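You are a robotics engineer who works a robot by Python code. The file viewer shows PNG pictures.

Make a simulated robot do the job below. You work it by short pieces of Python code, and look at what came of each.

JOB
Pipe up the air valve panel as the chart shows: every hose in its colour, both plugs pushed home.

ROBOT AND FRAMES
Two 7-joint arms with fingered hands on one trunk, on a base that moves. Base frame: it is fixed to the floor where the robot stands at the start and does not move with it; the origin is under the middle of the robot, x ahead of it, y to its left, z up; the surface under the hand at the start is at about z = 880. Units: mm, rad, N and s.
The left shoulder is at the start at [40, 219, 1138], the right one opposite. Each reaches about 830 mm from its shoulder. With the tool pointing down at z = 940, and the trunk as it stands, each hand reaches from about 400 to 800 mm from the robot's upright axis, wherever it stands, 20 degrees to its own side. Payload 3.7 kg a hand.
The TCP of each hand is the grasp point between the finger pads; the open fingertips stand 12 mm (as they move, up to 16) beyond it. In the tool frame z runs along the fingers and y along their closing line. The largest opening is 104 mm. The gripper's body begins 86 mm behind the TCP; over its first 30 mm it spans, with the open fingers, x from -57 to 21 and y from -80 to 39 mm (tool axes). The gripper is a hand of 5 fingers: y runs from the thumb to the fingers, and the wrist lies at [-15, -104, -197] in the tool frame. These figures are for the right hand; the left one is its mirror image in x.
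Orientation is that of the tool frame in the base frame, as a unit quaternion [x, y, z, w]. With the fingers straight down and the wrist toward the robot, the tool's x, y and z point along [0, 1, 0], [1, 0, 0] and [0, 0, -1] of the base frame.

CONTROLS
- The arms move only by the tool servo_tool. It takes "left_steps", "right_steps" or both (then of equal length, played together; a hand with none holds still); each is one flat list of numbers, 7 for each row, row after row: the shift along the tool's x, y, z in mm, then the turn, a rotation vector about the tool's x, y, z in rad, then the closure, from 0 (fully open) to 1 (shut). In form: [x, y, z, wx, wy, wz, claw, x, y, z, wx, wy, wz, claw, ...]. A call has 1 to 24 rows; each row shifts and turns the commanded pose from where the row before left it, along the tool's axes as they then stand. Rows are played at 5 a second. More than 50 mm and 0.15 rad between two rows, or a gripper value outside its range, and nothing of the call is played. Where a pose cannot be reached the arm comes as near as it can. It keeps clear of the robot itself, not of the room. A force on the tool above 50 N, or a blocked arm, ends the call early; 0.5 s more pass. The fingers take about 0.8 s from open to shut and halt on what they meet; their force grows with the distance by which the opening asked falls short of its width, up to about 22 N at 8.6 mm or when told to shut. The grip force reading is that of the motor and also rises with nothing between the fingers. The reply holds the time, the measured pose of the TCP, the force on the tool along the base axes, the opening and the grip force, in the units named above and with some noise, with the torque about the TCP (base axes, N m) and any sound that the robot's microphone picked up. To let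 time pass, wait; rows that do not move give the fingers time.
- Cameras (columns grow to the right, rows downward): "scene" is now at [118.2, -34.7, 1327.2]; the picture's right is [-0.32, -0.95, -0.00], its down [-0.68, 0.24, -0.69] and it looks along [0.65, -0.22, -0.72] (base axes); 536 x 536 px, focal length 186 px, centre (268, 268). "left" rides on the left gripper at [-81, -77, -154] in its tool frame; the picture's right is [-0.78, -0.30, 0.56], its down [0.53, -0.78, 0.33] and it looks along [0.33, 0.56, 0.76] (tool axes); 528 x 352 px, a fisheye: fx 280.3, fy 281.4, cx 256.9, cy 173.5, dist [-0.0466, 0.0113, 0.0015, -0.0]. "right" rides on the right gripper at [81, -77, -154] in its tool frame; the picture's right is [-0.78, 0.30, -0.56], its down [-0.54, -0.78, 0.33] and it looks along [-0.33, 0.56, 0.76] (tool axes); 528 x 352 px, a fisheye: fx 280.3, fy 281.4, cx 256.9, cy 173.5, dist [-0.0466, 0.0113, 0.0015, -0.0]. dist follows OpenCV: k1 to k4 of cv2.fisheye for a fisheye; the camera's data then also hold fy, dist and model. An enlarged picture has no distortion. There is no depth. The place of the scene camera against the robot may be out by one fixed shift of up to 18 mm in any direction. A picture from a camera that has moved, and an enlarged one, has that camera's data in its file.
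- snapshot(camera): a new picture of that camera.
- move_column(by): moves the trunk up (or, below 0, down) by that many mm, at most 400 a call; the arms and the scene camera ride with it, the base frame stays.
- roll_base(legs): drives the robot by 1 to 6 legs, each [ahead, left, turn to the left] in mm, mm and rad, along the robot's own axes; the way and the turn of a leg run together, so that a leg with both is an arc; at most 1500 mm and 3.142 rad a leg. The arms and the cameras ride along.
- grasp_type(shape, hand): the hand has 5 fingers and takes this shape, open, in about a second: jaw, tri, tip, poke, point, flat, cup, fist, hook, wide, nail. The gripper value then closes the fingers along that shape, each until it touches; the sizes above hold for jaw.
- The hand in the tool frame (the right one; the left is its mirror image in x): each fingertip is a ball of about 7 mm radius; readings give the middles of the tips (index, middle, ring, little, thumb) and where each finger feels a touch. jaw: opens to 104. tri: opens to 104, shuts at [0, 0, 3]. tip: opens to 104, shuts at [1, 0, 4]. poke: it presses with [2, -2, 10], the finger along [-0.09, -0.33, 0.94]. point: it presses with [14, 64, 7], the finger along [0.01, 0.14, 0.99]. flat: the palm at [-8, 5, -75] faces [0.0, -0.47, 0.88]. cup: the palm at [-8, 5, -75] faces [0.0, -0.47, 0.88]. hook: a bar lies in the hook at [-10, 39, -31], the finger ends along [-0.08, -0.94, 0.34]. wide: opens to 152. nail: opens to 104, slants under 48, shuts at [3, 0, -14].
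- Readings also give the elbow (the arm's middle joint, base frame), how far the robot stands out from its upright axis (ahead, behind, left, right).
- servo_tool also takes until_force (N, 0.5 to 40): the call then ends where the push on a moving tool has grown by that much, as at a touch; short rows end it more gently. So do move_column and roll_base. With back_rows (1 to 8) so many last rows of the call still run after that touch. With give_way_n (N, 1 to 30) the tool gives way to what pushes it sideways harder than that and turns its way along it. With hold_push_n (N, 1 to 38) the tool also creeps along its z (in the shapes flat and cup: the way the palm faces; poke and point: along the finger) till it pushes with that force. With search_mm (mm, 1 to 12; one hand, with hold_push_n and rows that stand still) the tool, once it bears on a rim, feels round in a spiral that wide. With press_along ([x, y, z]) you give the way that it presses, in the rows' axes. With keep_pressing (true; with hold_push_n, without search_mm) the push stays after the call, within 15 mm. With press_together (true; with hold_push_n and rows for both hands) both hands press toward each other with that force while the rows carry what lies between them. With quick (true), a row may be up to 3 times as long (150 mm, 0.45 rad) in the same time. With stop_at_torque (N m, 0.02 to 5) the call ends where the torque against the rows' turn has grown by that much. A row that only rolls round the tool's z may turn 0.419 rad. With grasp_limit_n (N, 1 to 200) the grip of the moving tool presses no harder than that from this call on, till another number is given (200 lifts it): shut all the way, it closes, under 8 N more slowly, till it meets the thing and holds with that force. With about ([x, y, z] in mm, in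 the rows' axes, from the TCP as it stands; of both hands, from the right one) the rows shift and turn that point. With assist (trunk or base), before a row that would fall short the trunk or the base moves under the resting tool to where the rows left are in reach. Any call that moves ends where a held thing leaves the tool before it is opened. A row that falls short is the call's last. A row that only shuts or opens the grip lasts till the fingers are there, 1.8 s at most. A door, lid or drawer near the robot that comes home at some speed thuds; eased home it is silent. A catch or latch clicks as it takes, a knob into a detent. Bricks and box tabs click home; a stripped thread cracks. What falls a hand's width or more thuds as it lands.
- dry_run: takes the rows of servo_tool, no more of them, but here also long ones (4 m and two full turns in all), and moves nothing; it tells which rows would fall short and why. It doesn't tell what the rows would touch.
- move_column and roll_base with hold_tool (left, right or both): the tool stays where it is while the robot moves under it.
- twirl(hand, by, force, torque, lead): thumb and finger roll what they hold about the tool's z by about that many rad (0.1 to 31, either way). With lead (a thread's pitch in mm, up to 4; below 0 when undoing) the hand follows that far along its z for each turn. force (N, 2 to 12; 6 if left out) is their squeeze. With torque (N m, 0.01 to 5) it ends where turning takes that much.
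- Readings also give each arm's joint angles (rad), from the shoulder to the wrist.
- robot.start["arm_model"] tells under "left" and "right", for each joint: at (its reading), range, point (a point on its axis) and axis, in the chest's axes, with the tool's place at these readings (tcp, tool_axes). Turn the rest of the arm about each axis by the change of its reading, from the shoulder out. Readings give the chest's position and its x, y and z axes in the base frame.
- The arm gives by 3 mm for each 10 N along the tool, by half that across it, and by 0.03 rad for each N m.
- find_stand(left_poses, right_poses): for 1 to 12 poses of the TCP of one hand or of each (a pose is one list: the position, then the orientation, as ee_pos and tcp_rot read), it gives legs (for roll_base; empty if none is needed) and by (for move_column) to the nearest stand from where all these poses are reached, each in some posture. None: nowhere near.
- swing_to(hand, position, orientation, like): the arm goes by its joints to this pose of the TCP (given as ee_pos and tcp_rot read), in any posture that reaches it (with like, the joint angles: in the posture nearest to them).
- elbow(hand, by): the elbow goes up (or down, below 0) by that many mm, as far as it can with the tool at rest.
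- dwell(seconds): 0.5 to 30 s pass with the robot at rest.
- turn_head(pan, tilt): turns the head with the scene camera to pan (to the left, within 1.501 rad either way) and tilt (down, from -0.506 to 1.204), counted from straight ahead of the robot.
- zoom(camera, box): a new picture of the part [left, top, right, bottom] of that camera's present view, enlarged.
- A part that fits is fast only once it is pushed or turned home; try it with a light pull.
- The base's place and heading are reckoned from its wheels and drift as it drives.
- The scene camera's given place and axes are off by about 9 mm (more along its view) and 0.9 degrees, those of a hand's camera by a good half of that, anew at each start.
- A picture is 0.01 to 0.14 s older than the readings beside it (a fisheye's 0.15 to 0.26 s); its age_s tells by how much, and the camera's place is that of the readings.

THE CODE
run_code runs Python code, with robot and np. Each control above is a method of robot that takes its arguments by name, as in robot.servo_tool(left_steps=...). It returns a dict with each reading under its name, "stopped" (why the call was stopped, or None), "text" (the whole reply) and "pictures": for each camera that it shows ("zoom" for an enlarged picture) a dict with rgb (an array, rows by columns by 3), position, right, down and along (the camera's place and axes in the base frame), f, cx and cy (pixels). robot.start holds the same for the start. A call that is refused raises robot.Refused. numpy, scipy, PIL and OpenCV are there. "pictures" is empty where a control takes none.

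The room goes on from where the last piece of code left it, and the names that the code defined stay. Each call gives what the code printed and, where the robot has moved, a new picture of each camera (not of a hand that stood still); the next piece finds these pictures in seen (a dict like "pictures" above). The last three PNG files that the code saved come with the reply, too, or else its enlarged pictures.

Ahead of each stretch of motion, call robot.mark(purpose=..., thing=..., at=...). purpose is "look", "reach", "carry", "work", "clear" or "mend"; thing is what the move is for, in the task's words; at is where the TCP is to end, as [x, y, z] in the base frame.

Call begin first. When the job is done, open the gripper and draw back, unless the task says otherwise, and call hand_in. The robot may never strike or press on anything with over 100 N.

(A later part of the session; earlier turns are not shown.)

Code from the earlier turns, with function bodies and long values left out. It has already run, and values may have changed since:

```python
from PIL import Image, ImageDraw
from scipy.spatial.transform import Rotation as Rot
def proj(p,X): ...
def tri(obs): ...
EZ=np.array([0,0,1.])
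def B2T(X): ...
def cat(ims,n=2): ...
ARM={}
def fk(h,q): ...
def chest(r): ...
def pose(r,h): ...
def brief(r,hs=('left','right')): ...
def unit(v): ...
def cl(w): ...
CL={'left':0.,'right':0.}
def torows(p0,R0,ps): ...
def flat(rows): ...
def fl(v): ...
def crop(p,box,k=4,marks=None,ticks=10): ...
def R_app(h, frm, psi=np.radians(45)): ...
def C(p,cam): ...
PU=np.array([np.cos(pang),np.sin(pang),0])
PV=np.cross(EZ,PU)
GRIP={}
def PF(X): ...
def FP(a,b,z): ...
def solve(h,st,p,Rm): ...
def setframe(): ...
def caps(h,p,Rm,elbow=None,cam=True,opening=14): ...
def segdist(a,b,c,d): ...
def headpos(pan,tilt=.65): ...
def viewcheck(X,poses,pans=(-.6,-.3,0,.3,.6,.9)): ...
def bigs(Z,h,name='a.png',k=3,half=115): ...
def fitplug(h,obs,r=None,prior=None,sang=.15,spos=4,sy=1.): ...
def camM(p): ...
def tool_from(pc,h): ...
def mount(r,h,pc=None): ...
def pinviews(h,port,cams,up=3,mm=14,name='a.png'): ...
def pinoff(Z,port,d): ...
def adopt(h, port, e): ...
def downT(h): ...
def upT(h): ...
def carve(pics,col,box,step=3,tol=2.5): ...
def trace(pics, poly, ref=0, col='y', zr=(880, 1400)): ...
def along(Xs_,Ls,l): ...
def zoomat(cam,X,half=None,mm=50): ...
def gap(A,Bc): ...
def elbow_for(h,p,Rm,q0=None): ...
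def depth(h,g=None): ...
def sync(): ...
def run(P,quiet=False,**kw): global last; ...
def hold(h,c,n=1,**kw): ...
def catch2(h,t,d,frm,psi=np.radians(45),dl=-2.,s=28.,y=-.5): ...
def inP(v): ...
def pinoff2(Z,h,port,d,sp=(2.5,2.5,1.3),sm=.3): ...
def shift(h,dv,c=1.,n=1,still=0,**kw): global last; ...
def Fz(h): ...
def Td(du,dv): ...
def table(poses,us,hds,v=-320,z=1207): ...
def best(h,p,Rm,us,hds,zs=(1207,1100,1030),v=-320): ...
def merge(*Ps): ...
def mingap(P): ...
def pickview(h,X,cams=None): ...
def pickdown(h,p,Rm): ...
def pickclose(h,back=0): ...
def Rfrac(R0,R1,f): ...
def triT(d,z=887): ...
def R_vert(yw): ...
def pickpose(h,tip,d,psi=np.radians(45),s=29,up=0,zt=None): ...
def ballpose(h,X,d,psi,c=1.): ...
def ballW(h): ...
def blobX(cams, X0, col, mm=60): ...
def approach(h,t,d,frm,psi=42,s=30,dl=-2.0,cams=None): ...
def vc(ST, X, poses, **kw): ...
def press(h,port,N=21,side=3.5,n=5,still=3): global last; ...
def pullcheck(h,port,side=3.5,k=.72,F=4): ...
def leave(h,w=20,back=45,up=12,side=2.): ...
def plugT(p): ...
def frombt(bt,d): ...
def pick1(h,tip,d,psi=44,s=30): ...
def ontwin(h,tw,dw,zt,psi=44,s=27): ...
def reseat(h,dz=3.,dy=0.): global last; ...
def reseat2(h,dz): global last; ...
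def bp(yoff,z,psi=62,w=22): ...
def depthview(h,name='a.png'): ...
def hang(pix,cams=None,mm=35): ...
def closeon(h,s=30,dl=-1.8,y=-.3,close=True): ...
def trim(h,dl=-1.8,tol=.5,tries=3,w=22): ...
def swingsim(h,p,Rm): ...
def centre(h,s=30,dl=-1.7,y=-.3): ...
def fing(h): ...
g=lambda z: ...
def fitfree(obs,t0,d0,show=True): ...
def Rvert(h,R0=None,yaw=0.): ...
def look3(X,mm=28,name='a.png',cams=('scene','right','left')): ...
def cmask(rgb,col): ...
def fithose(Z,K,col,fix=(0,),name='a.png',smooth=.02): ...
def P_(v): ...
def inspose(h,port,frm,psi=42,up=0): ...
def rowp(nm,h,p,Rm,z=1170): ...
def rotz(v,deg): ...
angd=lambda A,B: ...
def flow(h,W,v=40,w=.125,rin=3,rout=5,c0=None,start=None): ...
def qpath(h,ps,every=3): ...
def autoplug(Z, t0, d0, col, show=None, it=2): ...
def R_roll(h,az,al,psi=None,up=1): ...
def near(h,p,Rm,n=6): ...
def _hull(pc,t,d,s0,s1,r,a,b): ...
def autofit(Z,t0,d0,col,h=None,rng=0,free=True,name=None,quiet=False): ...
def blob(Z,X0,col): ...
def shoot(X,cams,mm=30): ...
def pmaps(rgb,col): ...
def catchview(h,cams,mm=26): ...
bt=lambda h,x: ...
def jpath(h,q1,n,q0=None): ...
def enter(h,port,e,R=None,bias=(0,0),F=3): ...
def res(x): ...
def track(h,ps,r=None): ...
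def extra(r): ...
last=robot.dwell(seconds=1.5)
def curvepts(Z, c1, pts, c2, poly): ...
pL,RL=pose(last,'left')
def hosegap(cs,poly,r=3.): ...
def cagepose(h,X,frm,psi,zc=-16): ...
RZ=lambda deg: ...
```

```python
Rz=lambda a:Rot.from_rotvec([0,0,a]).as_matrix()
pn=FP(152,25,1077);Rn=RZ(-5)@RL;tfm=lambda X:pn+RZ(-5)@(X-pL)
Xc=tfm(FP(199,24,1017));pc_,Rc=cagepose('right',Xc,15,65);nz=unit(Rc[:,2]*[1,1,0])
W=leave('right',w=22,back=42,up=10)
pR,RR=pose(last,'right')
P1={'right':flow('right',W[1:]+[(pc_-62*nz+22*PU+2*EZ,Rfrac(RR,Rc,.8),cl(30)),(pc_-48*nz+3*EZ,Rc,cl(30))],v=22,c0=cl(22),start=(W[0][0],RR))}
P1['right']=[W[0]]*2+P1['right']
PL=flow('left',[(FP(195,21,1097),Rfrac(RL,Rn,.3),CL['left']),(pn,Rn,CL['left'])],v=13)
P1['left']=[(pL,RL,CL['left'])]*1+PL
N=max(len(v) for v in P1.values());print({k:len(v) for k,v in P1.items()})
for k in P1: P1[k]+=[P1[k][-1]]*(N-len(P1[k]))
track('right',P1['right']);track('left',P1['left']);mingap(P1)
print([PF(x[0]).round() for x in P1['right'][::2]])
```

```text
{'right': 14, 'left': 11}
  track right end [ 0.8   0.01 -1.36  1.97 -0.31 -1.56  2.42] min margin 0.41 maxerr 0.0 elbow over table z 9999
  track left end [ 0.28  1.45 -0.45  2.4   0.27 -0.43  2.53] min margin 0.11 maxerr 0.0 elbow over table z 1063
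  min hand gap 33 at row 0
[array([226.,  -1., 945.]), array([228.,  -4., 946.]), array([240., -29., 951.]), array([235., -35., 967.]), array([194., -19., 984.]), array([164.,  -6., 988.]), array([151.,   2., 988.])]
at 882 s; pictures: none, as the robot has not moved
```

```python
P1={'right':flow('right',[W[1],(FP(243,-38,955),RR,cl(24)),(FP(200,-48,980),Rfrac(RR,Rc,.6),cl(30)),(pc_-52*nz+3*EZ,Rc,cl(30))],v=24,c0=cl(22),start=(W[0][0],RR))}
P1['right']=[W[0]]*2+P1['right'];P1['left']=[(pL,RL,CL['left'])]*2+PL
N=max(len(v) for v in P1.values())
for k in P1: P1[k]+=[P1[k][-1]]*(N-len(P1[k]))
mingap(P1)
robot.mark(purpose='reach',thing='free strand of the red hose, just above its plug',at=fl(pc_))
run(P1);fing('left');fing('right')
ZH={c_:zoomat(c_,FP(140,35,985),mm=75) for c_ in('scene','right','left')}
cat([crop(g(z),(0,0,520,520),1,ticks=20) for z in ZH.values()],3).save('a.png')
```

```text
min hand gap 33 at row 0
   right err [ 0.2 -1.3  3. ] rot 0.005
   left err [-0.2 -1.1 -0.2] rot 0.004
  left tips [-2.0, 3.4, 3.6]  [5.1, -5.2, 4.0] touch None w 0.0 ff 3.2 F [-0.2, 0.0, -1.4]
  right tips [-0.2, 21.6, 3.9]  [-0.2, -22.6, 2.6] touch None w 32.4 ff 0.1 F [0.0, 0.1, -1.3]
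at 885 s; pictures: scene, right, left, a.png
```

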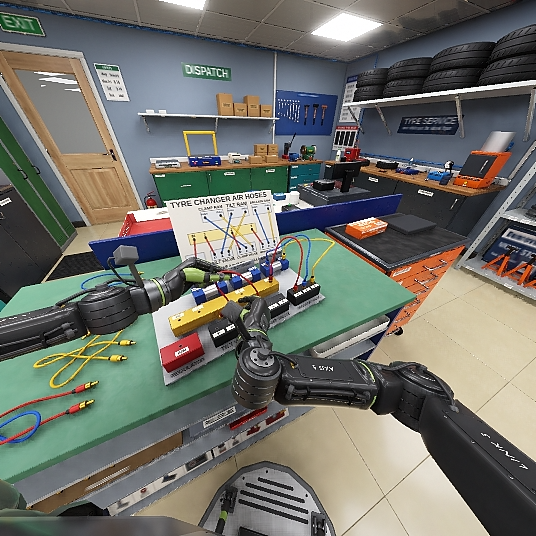

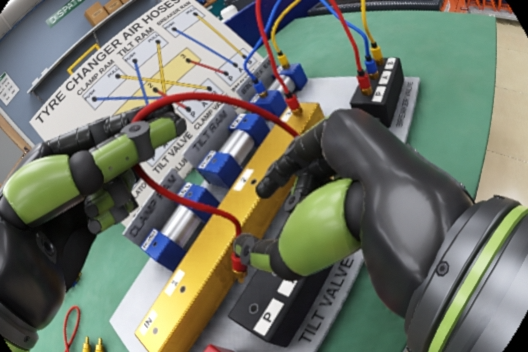

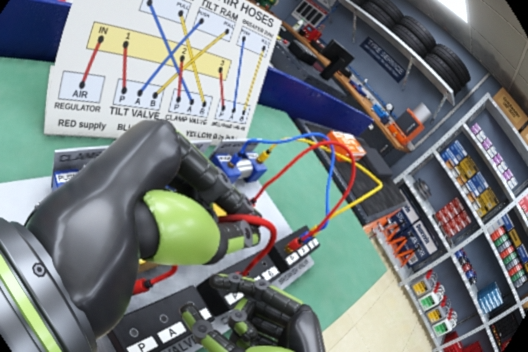

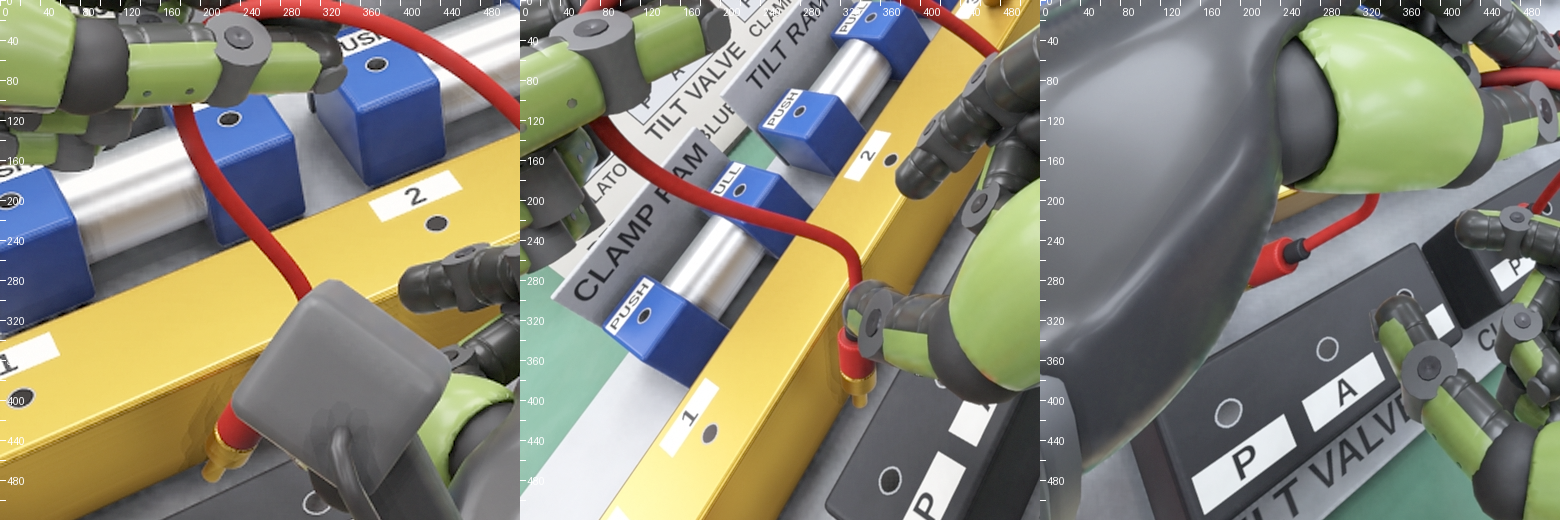

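```python
FS=curvepts(ZH,'right',[(130,170),(200,203),(235,214),(270,225),(300,235)],'scene',[(180,105),(200,165),(240,220),(280,265),(305,298),(320,330)])
K2=curvepts(ZH,'left',[(333,200),(325,213),(268,244)],'right',[(270,225),(300,235),(322,248),(334,275),(335,330)])
X,e=tri([(C(ZH['scene'],'scene'),210,477),(C(ZH['right'],'right'),340,402)]);print('tip',PF(X),e)
print(PF(Xc),PF(pose(last,'right')[0]))
```

```text
(130, 170) [ 120.   18. 1054.] 0.0
(200, 203) [ 129.   35. 1022.] 0.0
(235, 214) [ 131.   28. 1014.] 0.0
(270, 225) [137.  31. 999.] 0.0
(300, 235) [142.  31. 986.] 0.0
(333, 200) [142.  35. 983.] 0.0
(325, 213) [144.  34. 971.] 0.0
(268, 244) [133.  37. 945.] 0.0
tip [107.6  29.6 924.5] [0.3, 0.3]
[140.2  35.  992.1] [150.1  -2.6 991.4]
at 885 s; pictures: none, as the robot has not moved
```

```python
Xc=FP(139,32,994);pc_,Rc=cagepose('right',Xc,15,65,zc=-14)
robot.mark(purpose='reach',thing='free strand of the red hose, just above its plug',at=fl(pc_))
run({'right':flow('right',[(pc_,Rc,cl(22))],v=14,rin=2,rout=3)});fing('right')
Z=look3(Xc,mm=35)
p,Rm=pose(last,'right')
for c_,z in Z.items(): print(c_,[np.round(proj(C(z,c_),p+Rm@np.array(v))) for v in([0,0,-14],[0,0,4],last['right_fingertips'][0],last['right_fingertips'][4])])
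```

```text
right err [-0.7  0.8  1.1] rot 0.007
  right tips [-0.1, 18.3, 3.8]  [0.4, -19.0, 3.3] touch None w 23.7 ff 0.1 F [-0.5, 1.1, 0.5]
scene [array([270., 276.]), array([230., 263.]), array([295., 222.]), array([160., 308.])]
right [array([255., 258.]), array([183., 287.]), array([220., 187.]), array([141., 401.])]
left [array([292., 231.]), array([203., 173.]), array([285., 111.]), array([110., 248.])]
at 887 s; pictures: scene, right, a.png
```

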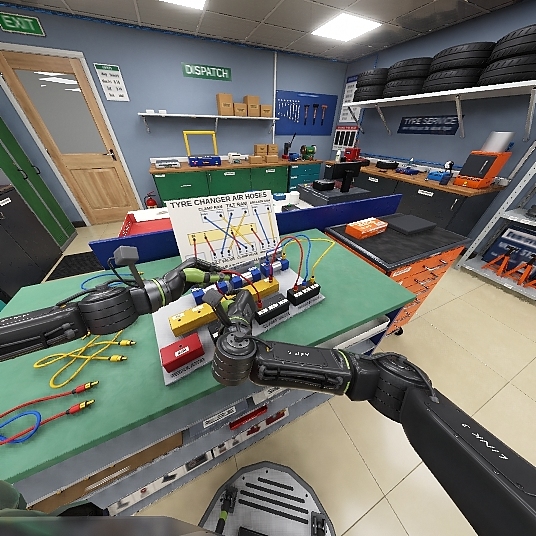

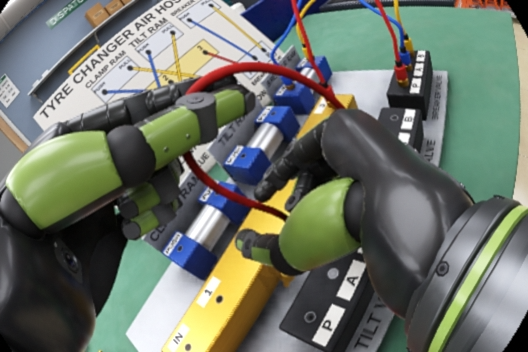

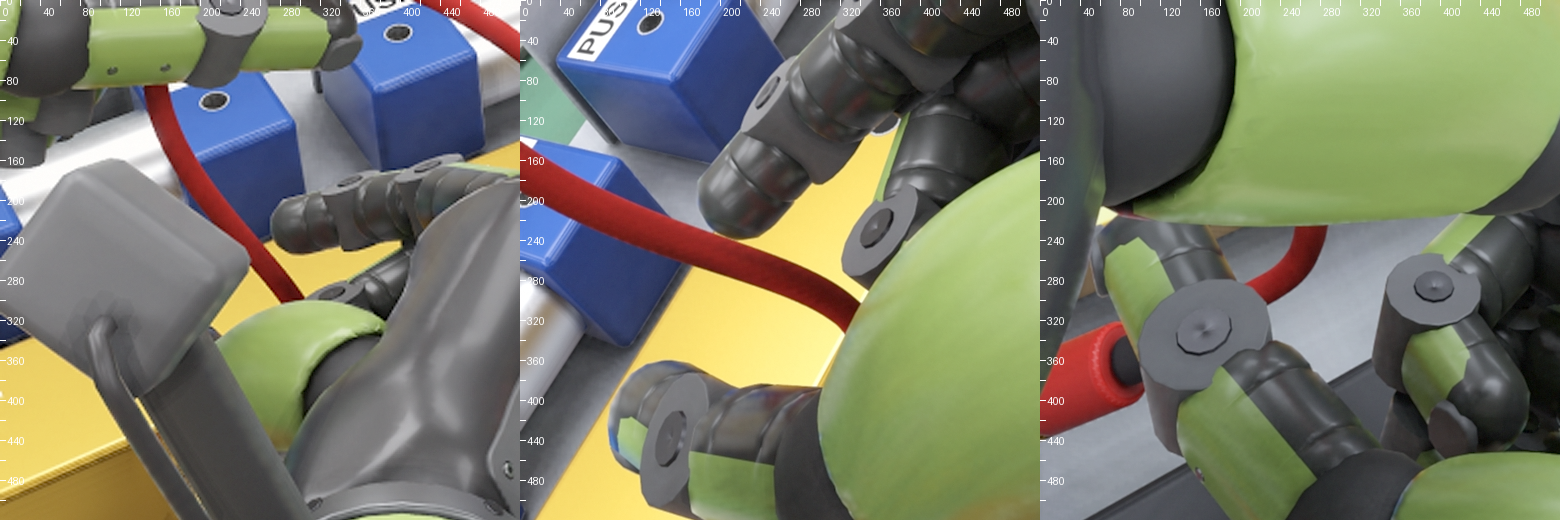

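```python
robot.mark(purpose='reach',thing='hold the red hose lightly above its plug',at=fl(pose(last,'right')[0]))
hold('right',cl(.5),n=2,grasp_limit_n=4);fing('right');fing('left')
Z=look3(Xc,mm=45)
```

```text
right tips [0.8, 6.0, 3.9]  [0.2, -3.6, 2.9] touch None w 0.4 ff 4.0 F [0.1, 0.3, -0.4]
  left tips [-2.0, 3.4, 3.6]  [5.1, -5.2, 4.0] touch None w 0.0 ff 3.5 F [0.2, -0.1, -0.9]
at 889 s; pictures: scene, right, a.png
```

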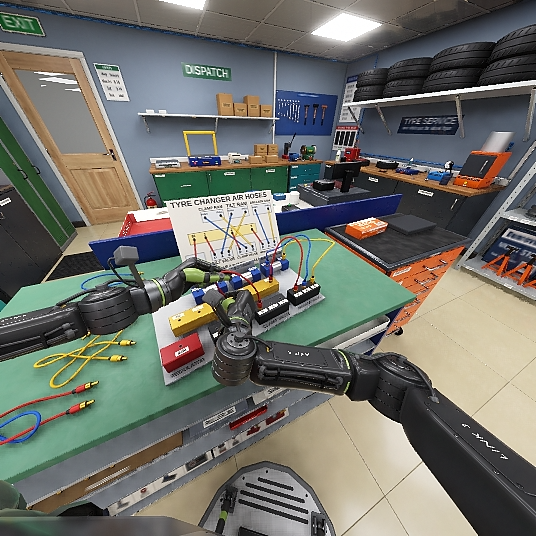

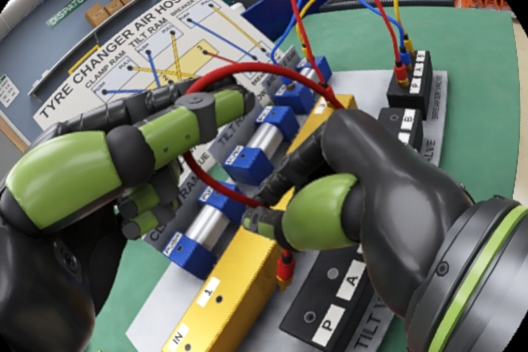

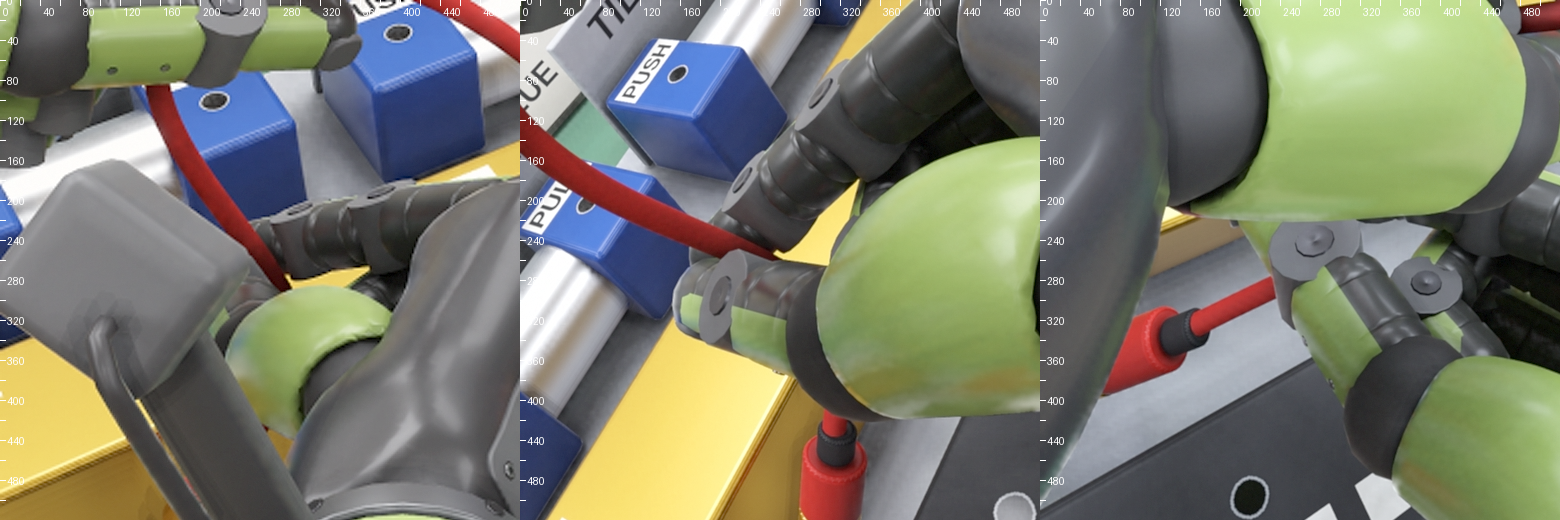

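```python
Z=look3(FP(125,33,935),mm=35)
```

```text
at 889 s; pictures: a.png
```

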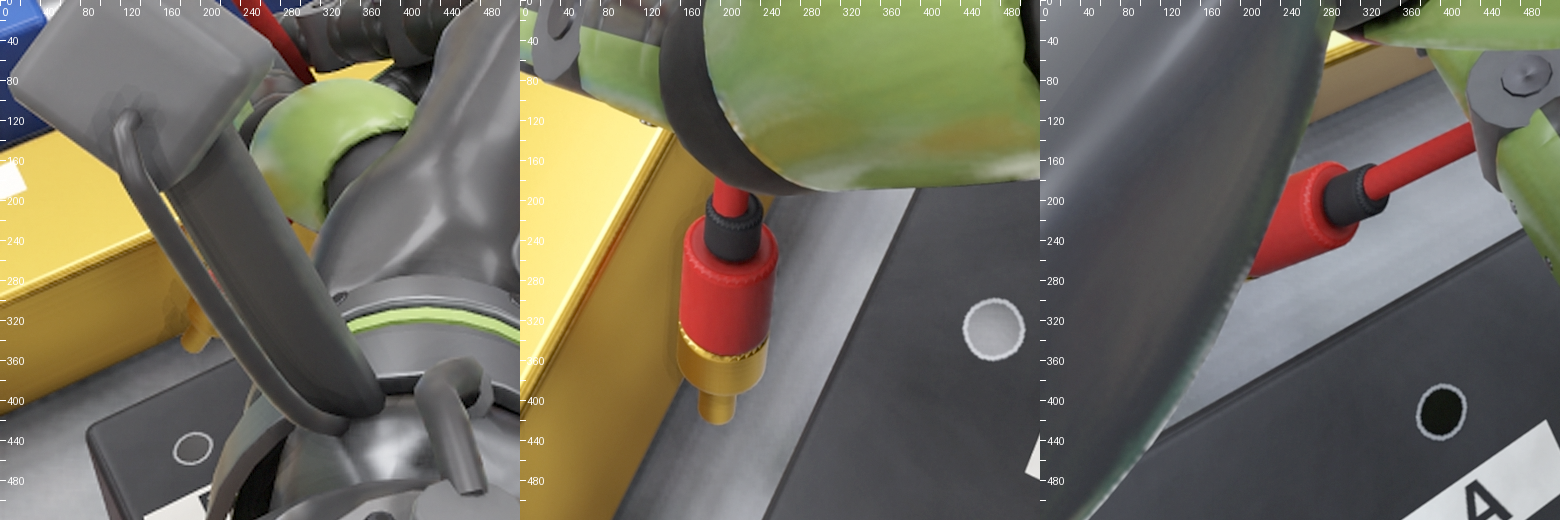

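```python
t,d=fitfree([(Z['scene'],'scene',0,(192,343),.4),(Z['right'],'right',0,(196,410),.6),(Z['right'],'right',47,(213,208),.6),(Z['left'],'left',47,(331,187),.6),(Z['left'],'left',39,(288,205),.6)],FP(107,35,912),unit(-.55*PU+.1*PV-.8*EZ))
print(np.array2string(np.array([d@PU,d@PV,d[2]]),precision=2),PF(t-30*d))
pR,RR=pose(last,'right');tl=RR.T@(t-pR);dl_=RR.T@d;Xl=RR.T@(Xc-pR);upl=[RR.T@(FP(*v)-pR) for v in[(139,32,994),(131,28,1014),(122,22,1045)]]
c,Cm=chest(last);res=[]
qL=np.array(last['left_joint angles'])
for frm in(15,35,55):
  for psr in(50,65):
    for roll in(0,15,30):
        R0=R_app('right',frm,np.radians(psr));nz=unit(R0[:,2]*[1,1,0]);R0=Rot.from_rotvec(-np.radians(roll)*nz).as_matrix()@R0
        Xp=FP(175,60,1075);p0=Xp-R0@Xl;tw=p0+R0@tl;dw=R0@dl_;csR=caps('right',p0,R0,opening=0)
        mR=near('right',p0,R0)[0]
        for fl_ in(-130,-105,-80):
            p1,R1,n1=catch2('left',tw,dw,fl_,np.radians(48),dl=-1.7,s=29);cs=caps('left',p1,R1,opening=30)
            m,q=near('left',p1,R1);el=(c+Cm@fk('left',q)[2][3])[2]
            res.append((gap(cs,csR)[0],frm,psr,roll,fl_,round(mR,2),round(m,2),round(el),round(hosegap(cs,[p0+R0@u for u in upl])),np.round([dw@PU,dw@PV],2)))
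for r_ in sorted(res,key=lambda x:-x[0])[:22]: print('%.0f'%r_[0],*r_[1:])
```

```text
tip [105.4  47.1 905.2] dir [-0.5  0.2 -0.9] res [-0.9  1.   0.1 -1.9 -0.4 -2.2 -0.9  1.2 -0.   0.4]
[-0.45  0.24 -0.86] [118.8  40.  931.1]
13 35 50 0 -130 0.34 0.17 1105 28 [-0.4 -0.1]
13 35 65 0 -130 0.35 0.16 1114 27 [-0.5  0.1]
13 55 50 30 -105 0.37 0.13 1056 28 [-0.   0.2]
13 35 50 15 -130 0.34 0.17 1102 27 [-0.1  0. ]
12 55 65 15 -105 0.39 0.12 1089 27 [-0.3  0.1]
12 55 50 15 -105 0.38 0.13 1076 28 [-0.1 -0. ]
12 35 50 30 -130 0.34 0.18 1104 27 [0.1 0.2]
12 55 65 0 -105 0.39 0.12 1108 28 [-0.5 -0.1]
12 55 50 0 -105 0.38 0.12 1094 28 [-0.3 -0.2]
12 55 65 30 -105 0.39 0.13 1072 28 [-0.2  0.3]
12 35 65 15 -130 0.35 0.17 1105 28 [-0.3  0.2]
12 15 65 30 -130 0.29 0.17 1104 28 [0.  0.4]
12 15 65 15 -130 0.26 0.17 1104 27 [-0.2  0.3]
12 35 65 30 -105 0.35 0.13 1059 26 [-0.1  0.3]
11 35 65 30 -130 0.35 0.17 1103 28 [-0.1  0.3]
11 35 65 15 -105 0.35 0.12 1080 24 [-0.3  0.2]
11 15 50 30 -130 0.19 0.17 1105 24 [0.1 0.1]
11 15 65 0 -130 0.25 0.16 1111 24 [-0.4  0.2]
10 15 50 15 -130 0.19 0.17 1103 24 [-0.1  0.1]
10 55 65 30 -80 0.39 0.06 1010 23 [-0.2  0.3]
9 55 65 0 -130 0.39 0.17 1112 28 [-0.5 -0.1]
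9 55 50 0 -130 0.38 0.18 1101 28 [-0.3 -0.2]
at 889 s; pictures: none, as the robot has not moved
```

```python
R0=R_app('right',45,np.radians(60));nz=unit(R0[:,2]*[1,1,0]);R0=Rot.from_rotvec(-np.radians(12)*nz).as_matrix()@R0
Xp=FP(178,62,1072);p0=Xp-R0@Xl;tw=p0+R0@tl;dw=R0@dl_
p1,R1,n1=catch2('left',tw,dw,-118,np.radians(48),dl=-1.7,s=29);print(PF(tw),np.round([dw@PU,dw@PV],2),PF(p1),gap(caps('left',p1,R1,opening=30),caps('right',p0,R0,opening=0)))
pL,RL=pose(last,'left');nl=unit(RL[:,2]*[1,1,0])
WL=[(pL-30*nl-3*EZ+3*PV,RZ(-4)@RL,cl(34)),(pL-68*nl-6*EZ+8*PV,Rfrac(RZ(-9)@RL,R1,.15),cl(34)),(p1-62*n1+22*EZ,R1,cl(32))]
PL=[(pL,RL,cl(30))]*2+flow('left',WL,v=20,c0=cl(30))
PR=flow('right',[(pR+26*EZ+8*PU,Rfrac(RR,R0,.15),CL['right']),(p0,R0,CL['right'])],v=16)
P={'left':PL,'right':[(pR,RR,CL['right'])]*7+PR};N=max(len(v) for v in P.values());print({k:len(v) for k,v in P.items()})
for k in P: P[k]+=[P[k][-1]]*(N-len(P[k]))
track('left',P['left']+[(p1,R1,0)]);track('right',P['right']);mingap(P)
print([PF(x[0]).round() for x in P['left'][::2]])
```

```text
[161.2  66.1 977.4] [-0.3  0.1] [ 169.7   65.3 1007.4] (np.float64(12.47234487673775), 2, 0)
{'left': 15, 'right': 17}
  track left end [-0.54  2.54  0.12  2.11  0.45 -0.16  2.84] min margin 0.03 maxerr 7.8 elbow over table z 1134
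  track right end [ 1.11  0.14 -1.21  1.78  0.26 -0.93  1.94] min margin 0.31 maxerr 0.0 elbow over table z 9999
  min hand gap 30 at row 13
[array([ 152.,   24., 1076.]), array([ 149.,   25., 1076.]), array([ 125.,   36., 1074.]), array([  88.,   54., 1071.]), array([  88.,   70., 1065.]), array([  97.,   83., 1057.]), array([ 111.,   91., 1050.]), array([ 118.,   93., 1048.]), array([ 118.,   93., 1048.])]
at 889 s; pictures: none, as the robot has not moved
```

```python
print(np.array2string(np.array(last['left_joint angles']),precision=2))
def mkplan(frR,roll,Xp,frL,psl=48,psr=60):
    R0=R_app('right',frR,np.radians(psr));nz=unit(R0[:,2]*[1,1,0]);R0=Rot.from_rotvec(-np.radians(roll)*nz).as_matrix()@R0
    p0=Xp-R0@Xl;tw=p0+R0@tl;dw=R0@dl_
    p1,R1,n1=catch2('left',tw,dw,frL,np.radians(psl),dl=-1.7,s=29);print(frR,roll,frL,PF(tw).round(),np.round([dw@PU,dw@PV],2),'gap %.0f'%gap(caps('left',p1,R1,opening=30),caps('right',p0,R0,opening=0))[0])
    WL=[(pL-30*nl-3*EZ+5*PV,RL,cl(34)),(pL-62*nl-8*EZ+16*PV,Rfrac(RL,R1,.15),cl(34)),(p1-58*n1+20*EZ,R1,cl(32))]
    PL=[(pL,RL,cl(30))]*2+flow('left',WL,v=20,c0=cl(30))
    PR=flow('right',[(pR+24*EZ+8*PU,Rfrac(RR,R0,.15),CL['right']),(p0,R0,CL['right'])],v=16)
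    P={'left':PL,'right':[(pR,RR,CL['right'])]*7+PR};N=max(len(v) for v in P.values())
    for k in P: P[k]+=[P[k][-1]]*(N-len(P[k]))
    track('left',P['left']+[(p1,R1,0)]);mingap(P);return P,p0,R0,p1,R1
for a_ in[(40,15,FP(178,68,1056),-108),(40,25,FP(178,68,1056),-108),(35,20,FP(182,72,1056),-112),(45,20,FP(178,72,1056),-100)]: mkplan(*a_)
```

```text
[ 0.41  1.47 -0.59  2.4   0.22 -0.42  2.6 ]
40 15 -108 [165.  77. 961.] [-0.3  0.1] gap 12
  track left end [-0.79  2.24  0.52  2.2   0.68 -0.69  2.37] min margin 0.03 maxerr 2.0 elbow over table z 1134
  min hand gap 26 at row 12
40 25 -108 [178.  87. 962.] [-0.1  0.2] gap 12
  track left end [-0.94  2.13  0.63  2.22  0.35 -0.75  2.47] min margin 0.03 maxerr 1.7 elbow over table z 1134
  min hand gap 26 at row 13
35 20 -112 [177.  87. 961.] [-0.2  0.2] gap 12
  track left end [-0.87  2.16  0.57  2.17  0.52 -0.62  2.34] min margin 0.03 maxerr 1.8 elbow over table z 1134
  min hand gap 27 at row 13
45 20 -100 [171.  85. 961.] [-0.2  0.2] gap 12
  track left end [-0.89  2.23  0.6   2.25  0.5  -0.89  2.57] min margin 0.03 maxerr 1.9 elbow over table z 1134
  min hand gap 25 at row 12
at 889 s; pictures: none, as the robot has not moved
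```

```python
P,p0,R0,p1,R1=mkplan(40,20,FP(178,68,1056),-108)
rows=torows(*pose(last,'left'),P['left']+[(p1-20*(p1-P['left'][-1][0])/62,R1,cl(30)),(p1,R1,cl(30))])
r_=robot.dry_run(left_steps=flat(rows));print(r_['text'][:700])
print(near('left',p1,R1),solve('left',(c,Cm),p1,R1),last['left_elbow'],B2T(last['left_elbow']))
```

```text
40 20 -108 [172.  82. 961.] [-0.2  0.2] gap 12
  track left end [-0.87  2.17  0.58  2.22  0.51 -0.72  2.41] min margin 0.03 maxerr 1.8 elbow over table z 1134
  min hand gap 26 at row 13
every row is in reach
left fingertips at the last pose, as now bent (base frame): [[1029.0, -376.0, 990.0], [987.0, -369.0, 1031.0], [970.0, -365.0, 1028.0], [959.0, -361.0, 1026.0], [1021.0, -381.0, 986.0]]
(np.float64(0.13750714439307776), array([ 0.8,  1.1, -0.8,  2.2,  0.7, -1.2,  1.6])) (np.float64(0.2982390085379465), array([ 0.5,  0.8, -0.4,  2.2,  0.6, -1.4,  1.4])) [487.3, -430.0, 1139.0] [ 148.2   46.6 1139. ]
at 889 s; pictures: scene
```

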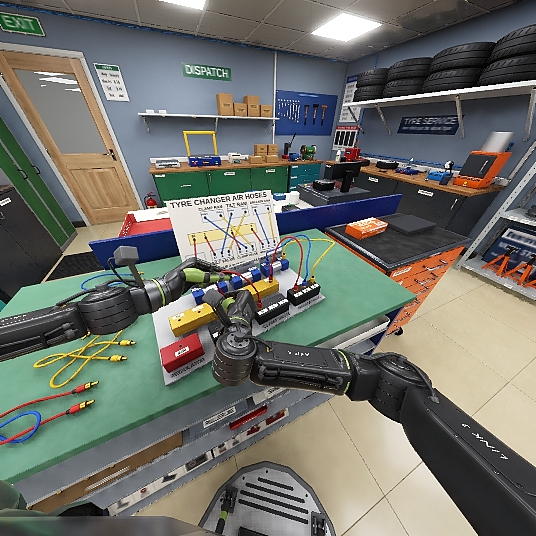

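```python
W1=[(pL-30*nl-3*EZ+5*PV,RL,cl(34)),(pL-64*nl-8*EZ+16*PV,Rfrac(RL,R1,.15),cl(34))]
robot.mark(purpose='clear',thing='let go of the arch of the red hose',at=fl(W1[-1][0]))
run({'left':[(pL,RL,cl(30))]*2+flow('left',W1,v=18,c0=cl(30),rin=2,rout=3)});fing('left');fing('right');brief(last,('left',))
zs=zoomat('scene',FP(170,30,1010),mm=130);zl=zoomat('left',FP(170,30,1010),mm=110)
cat([Image.fromarray(g(z)['rgb']).resize((800,800)) for z in(zs,zl)],2).save('b.png')
```

```text
left err [ 1.1 -1.1  0.5] rot 0.003
  left tips [0.9, 23.7, 3.9]  [0.7, -25.2, 2.9] touch None w 33.8 ff 0.0 F [-0.4, 0.7, 0.6]
  right tips [0.8, 6.0, 3.9]  [0.2, -3.6, 2.9] touch None w 0.4 ff 3.6 F [0.7, 1.1, 0.9]
t 893.2 stopped None base T [ 542.9 -320.9] hd 54.8 chest z 1167.8
  left T [ 581.3  181.4 1068.9] F [-0.4, 0.7, 0.6] w 33.8 ff 0.0 q [ 0.7   1.76 -0.95  2.34  0.02 -0.17  2.85]
at 893 s; pictures: scene, left, b.png
```

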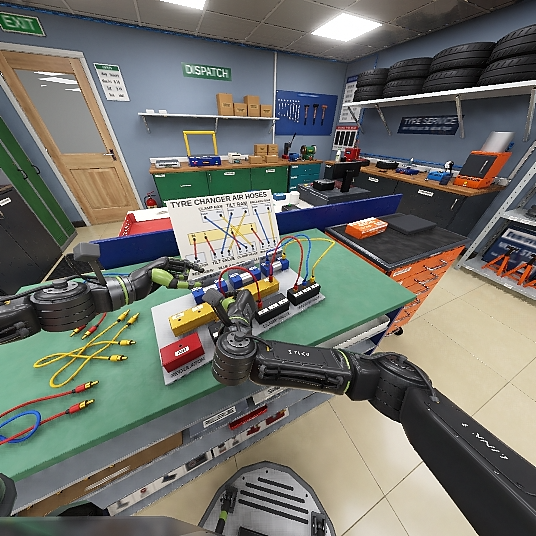

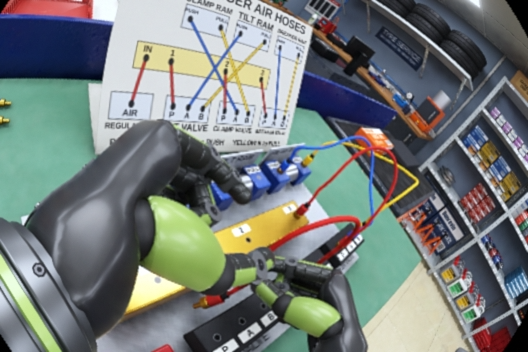

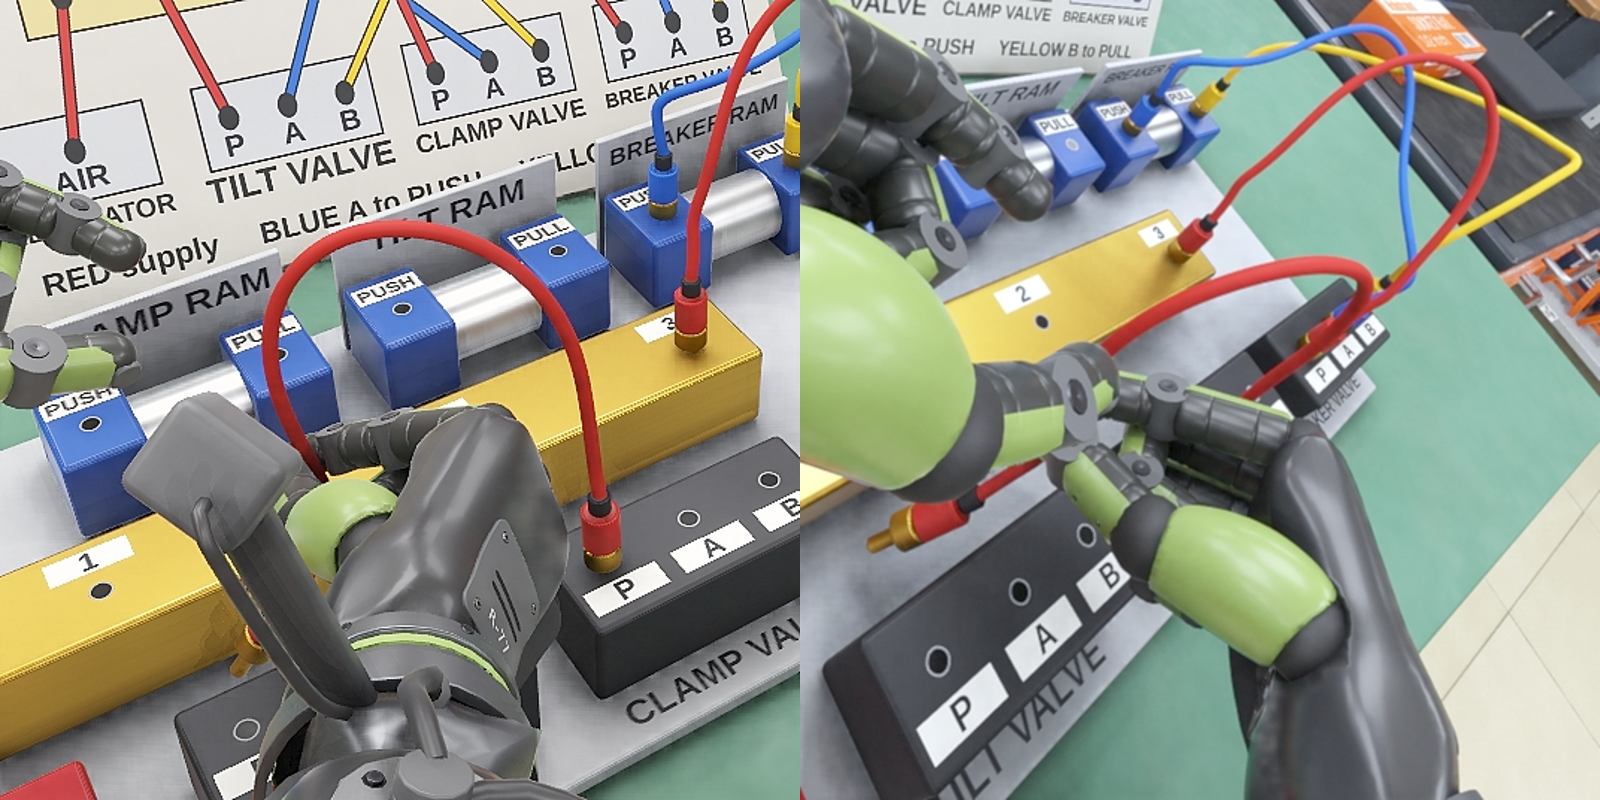

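```python
pL,RL=pose(last,'left');pR,RR=pose(last,'right')
P=merge({'left':flow('left',[(p1-62*n1+22*EZ,R1,cl(32))],v=20,w=.1)},{'right':flow('right',[(pR+30*EZ+6*PU,Rfrac(RR,R0,.2),CL['right']),(p0,R0,CL['right'])],v=14)})
p1,R1,n1=catch2('left',p0+R0@tl,R0@dl_,-108,np.radians(48),dl=-1.7,s=29)
P=merge({'left':flow('left',[(p1-62*n1+22*EZ,R1,cl(32))],v=20,w=.1)},{'right':flow('right',[(pR+30*EZ+6*PU,Rfrac(RR,R0,.2),CL['right']),(p0,R0,CL['right'])],v=14)})
mingap(P);print(PF(P['left'][-1][0]),len(P['left']))
robot.mark(purpose='carry',thing='present the free plug of the red hose to the left hand',at=fl(p0))
run(P);fing('right');brief(last,('left',))
Z=look3(p0+R0@(tl-26*dl_),mm=40)
```

```text
min hand gap 22 at row 5
[ 119.5   96.2 1028.7] 11
   left err [-1.5  1.8 -0.6] rot 0.002
   right err [ 0.8 -0.1  0.8] rot 0.003
  right tips [0.8, 6.0, 3.9]  [0.2, -3.6, 2.9] touch None w 0.4 ff 3.8 F [-0.4, 0.0, -0.5]
t 896.5 stopped None base T [ 542.9 -320.9] hd 54.8 chest z 1167.6
  left T [ 600.9  222.  1028.1] F [-0.4, -0.4, 0.0] w 33.0 ff 0.0 q [-0.38  2.11  0.15  2.27  0.66 -0.52  2.26]
at 897 s; pictures: scene, right, left, a.png
```

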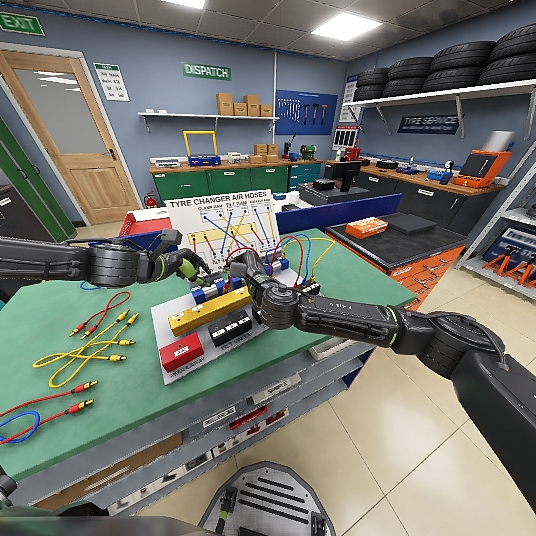

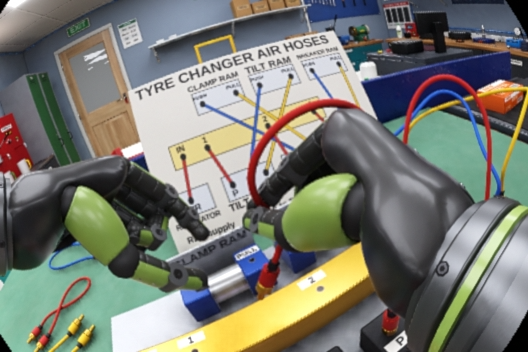

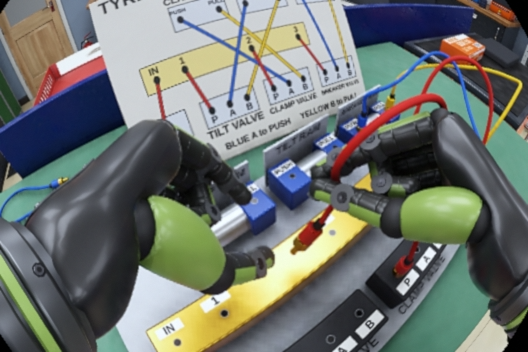

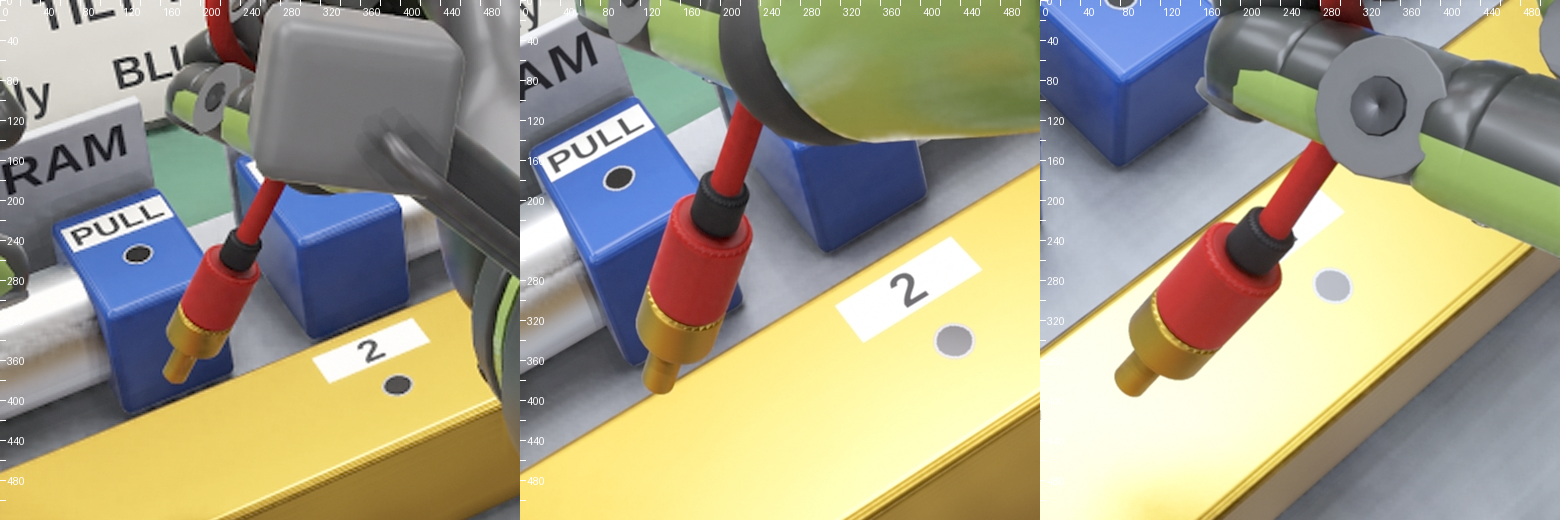

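```python
t,d=fitfree([(Z['scene'],'scene',0,(174,375),.4),(Z['scene'],'scene',47,(246,238),.5),(Z['right'],'right',0,(139,382),.6),(Z['right'],'right',47,(208,184),.7),(Z['left'],'left',0,(90,382),.5),(Z['left'],'left',47,(232,228),.5)],p0+R0@tl,R0@dl_)
print(np.array2string(np.array([d@PU,d@PV,d[2]]),precision=2))
csR=caps('right',*pose(last,'right'),opening=0)
for frL in(-120,-108,-95):
  for ps in(45,50,55):
    p1,R1,n1=catch2('left',t,d,frL,np.radians(ps),dl=-1.7,s=29);cs=caps('left',p1,R1,opening=30)
    print(frL,ps,'gap %.0f'%gap(cs,csR)[0],'zmin %.0f'%min(min(a[2],b[2])-r for a,b,r in cs),'m %.2f'%near('left',p1,R1)[0],np.round([n1@PU,n1@PV,n1[2]],2))
```

```text
tip [149.8  83.8 962. ] dir [-0.4  0.2 -0.9] res [ 0.1  1.2 -0.3  0.2 -1.1  0.8 -1.8  1.4  0.4 -1.8  1.7 -1.7]
[-0.44  0.17 -0.88]
-120 45 gap 10 zmin 977 m 0.25 [ 0.8 -0.4 -0.5]
-120 50 gap 14 zmin 977 m 0.28 [ 0.8 -0.4 -0.5]
-120 55 gap 18 zmin 977 m 0.28 [ 0.8 -0.4 -0.5]
-108 45 gap 8 zmin 979 m 0.24 [ 0.8 -0.3 -0.5]
-108 50 gap 13 zmin 978 m 0.26 [ 0.8 -0.3 -0.5]
-108 55 gap 17 zmin 978 m 0.26 [ 0.8 -0.3 -0.5]
-95 45 gap 1 zmin 977 m 0.19 [ 0.9 -0.1 -0.5]
-95 50 gap 8 zmin 977 m 0.23 [ 0.9 -0.1 -0.5]
-95 55 gap 14 zmin 977 m 0.23 [ 0.9 -0.1 -0.5]
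at 897 s; pictures: none, as the robot has not moved
```

```python
p1,R1,n1=catch2('left',t,d,-108,np.radians(50),dl=-1.4,s=29)
P={'left':flow('left',[(p1-22*n1-1*EZ,R1,cl(30)),(p1,R1,cl(26))],v=12,w=.08,rin=2,rout=4)};mingap(P)
robot.mark(purpose='reach',thing='hanging plug of the red hose',at=fl(p1))
run(P);p,Rm=pose(last,'left');GRIP['left']=(Rm.T@(t-p),Rm.T@d);depth('left')
Z=catchview('left',('scene','right','left'))
```

```text
min hand gap 7 at row 8
   left err [-1.5 -1.1 -0.6] rot 0.010
   left depth offset -0.7 (+ is outward), grip 28.0 from tip, y 1.1
  left tips [-0.5, 19.9, 4.5]  [-0.5, -19.8, 3.0] touch None w 26.2 ff 0.0 F [-0.8, 0.3, -0.6]
at 899 s; pictures: scene, left, a.png
```

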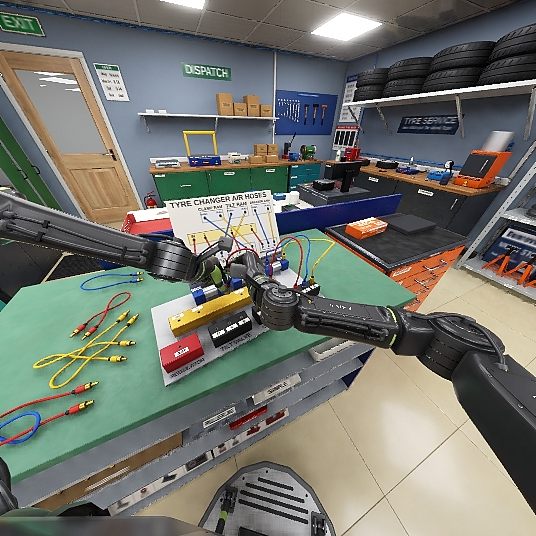

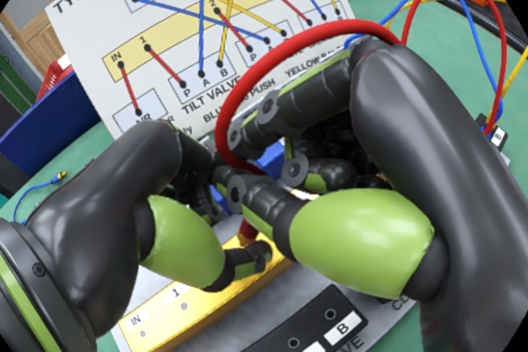

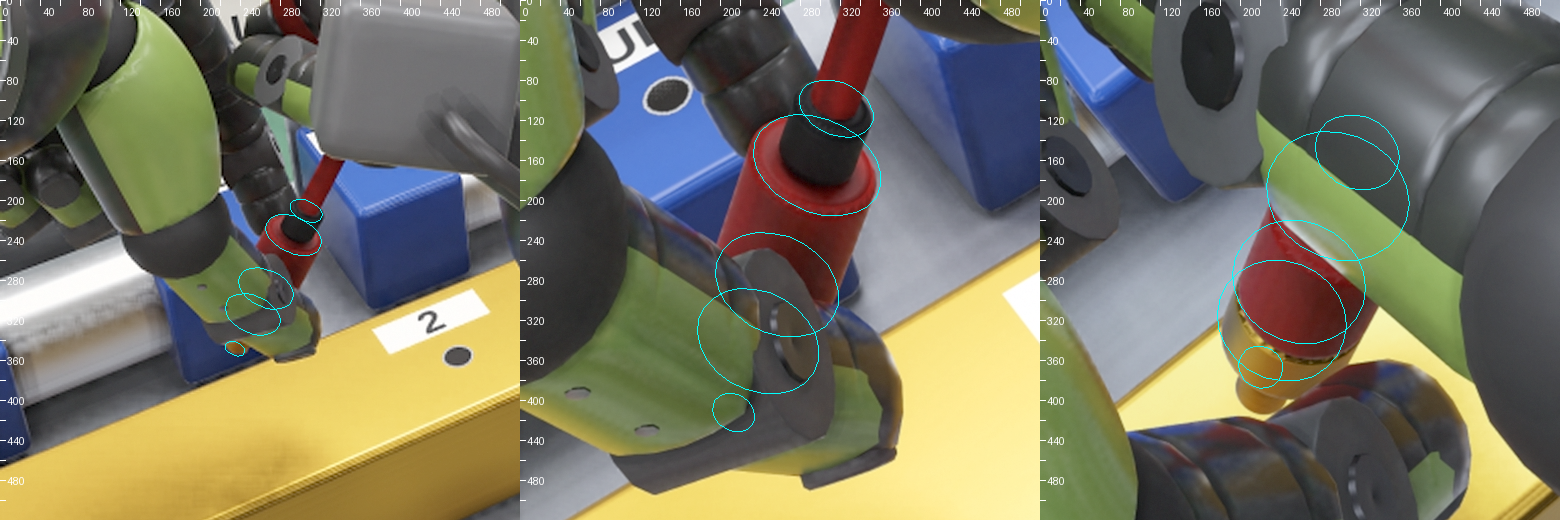

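```python
fitplug('left',[(Z['scene'],'scene',47,(305,210)),(Z['scene'],'scene',0,(234,348)),(Z['right'],'right',47,(312,108)),(Z['right'],'right',39,(294,165)),(Z['left'],'left',0,(222,390)),(Z['left'],'left',21,(262,308))],sy=4,spos=6)
dl0=depth('left')[0]
if dl0>-1.1 or dl0<-2.3: print(trim('left',dl=-1.6,tol=.6,tries=2))
hold('left',1.,n=2,grasp_limit_n=200);fing('left');fing('right')
Z=catchview('left',('scene','right','left'))
```

```text
left tip [19.7 -2.5 17.8] centre [-3.  -2.8 -1.7] y0 0.0 psi 49.4 side 0.5 res/sigma [ 0.1 -0.3  0.   0.1  0.1  0.2 -0.1  0.2 -0.1 -0.2 -0.2 -0.5]
   left depth offset -2.6 (+ is outward), grip 24.5 from tip, y -2.7
   left depth offset -2.6 (+ is outward), grip 24.5 from tip, y -2.7
   left depth offset -3.1 (+ is outward), grip 26.1 from tip, y -4.2
   left depth offset -2.2 (+ is outward), grip 26.3 from tip, y -3.0
True
  left tips [-1.2, 12.1, 3.9]  [0.1, -10.2, 3.1] touch [[-0.8, 8.3, 4.5], None, None, None, [0.5, -5.7, 3.1]] w 8.4 ff 22.2 F [-0.3, -0.3, 0.5]
  right tips [0.8, 6.0, 3.9]  [0.2, -3.6, 2.9] touch None w 0.4 ff 3.6 F [-0.3, 0.3, -0.1]
  left tips [-1.2, 12.1, 3.9]  [0.1, -10.2, 3.1] touch [[-0.8, 8.3, 4.5], None, None, None, [0.5, -5.7, 3.1]] w 8.4 ff 22.2 F [-0.3, -0.3, 0.5]
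at 902 s; pictures: scene, left, a.png
```

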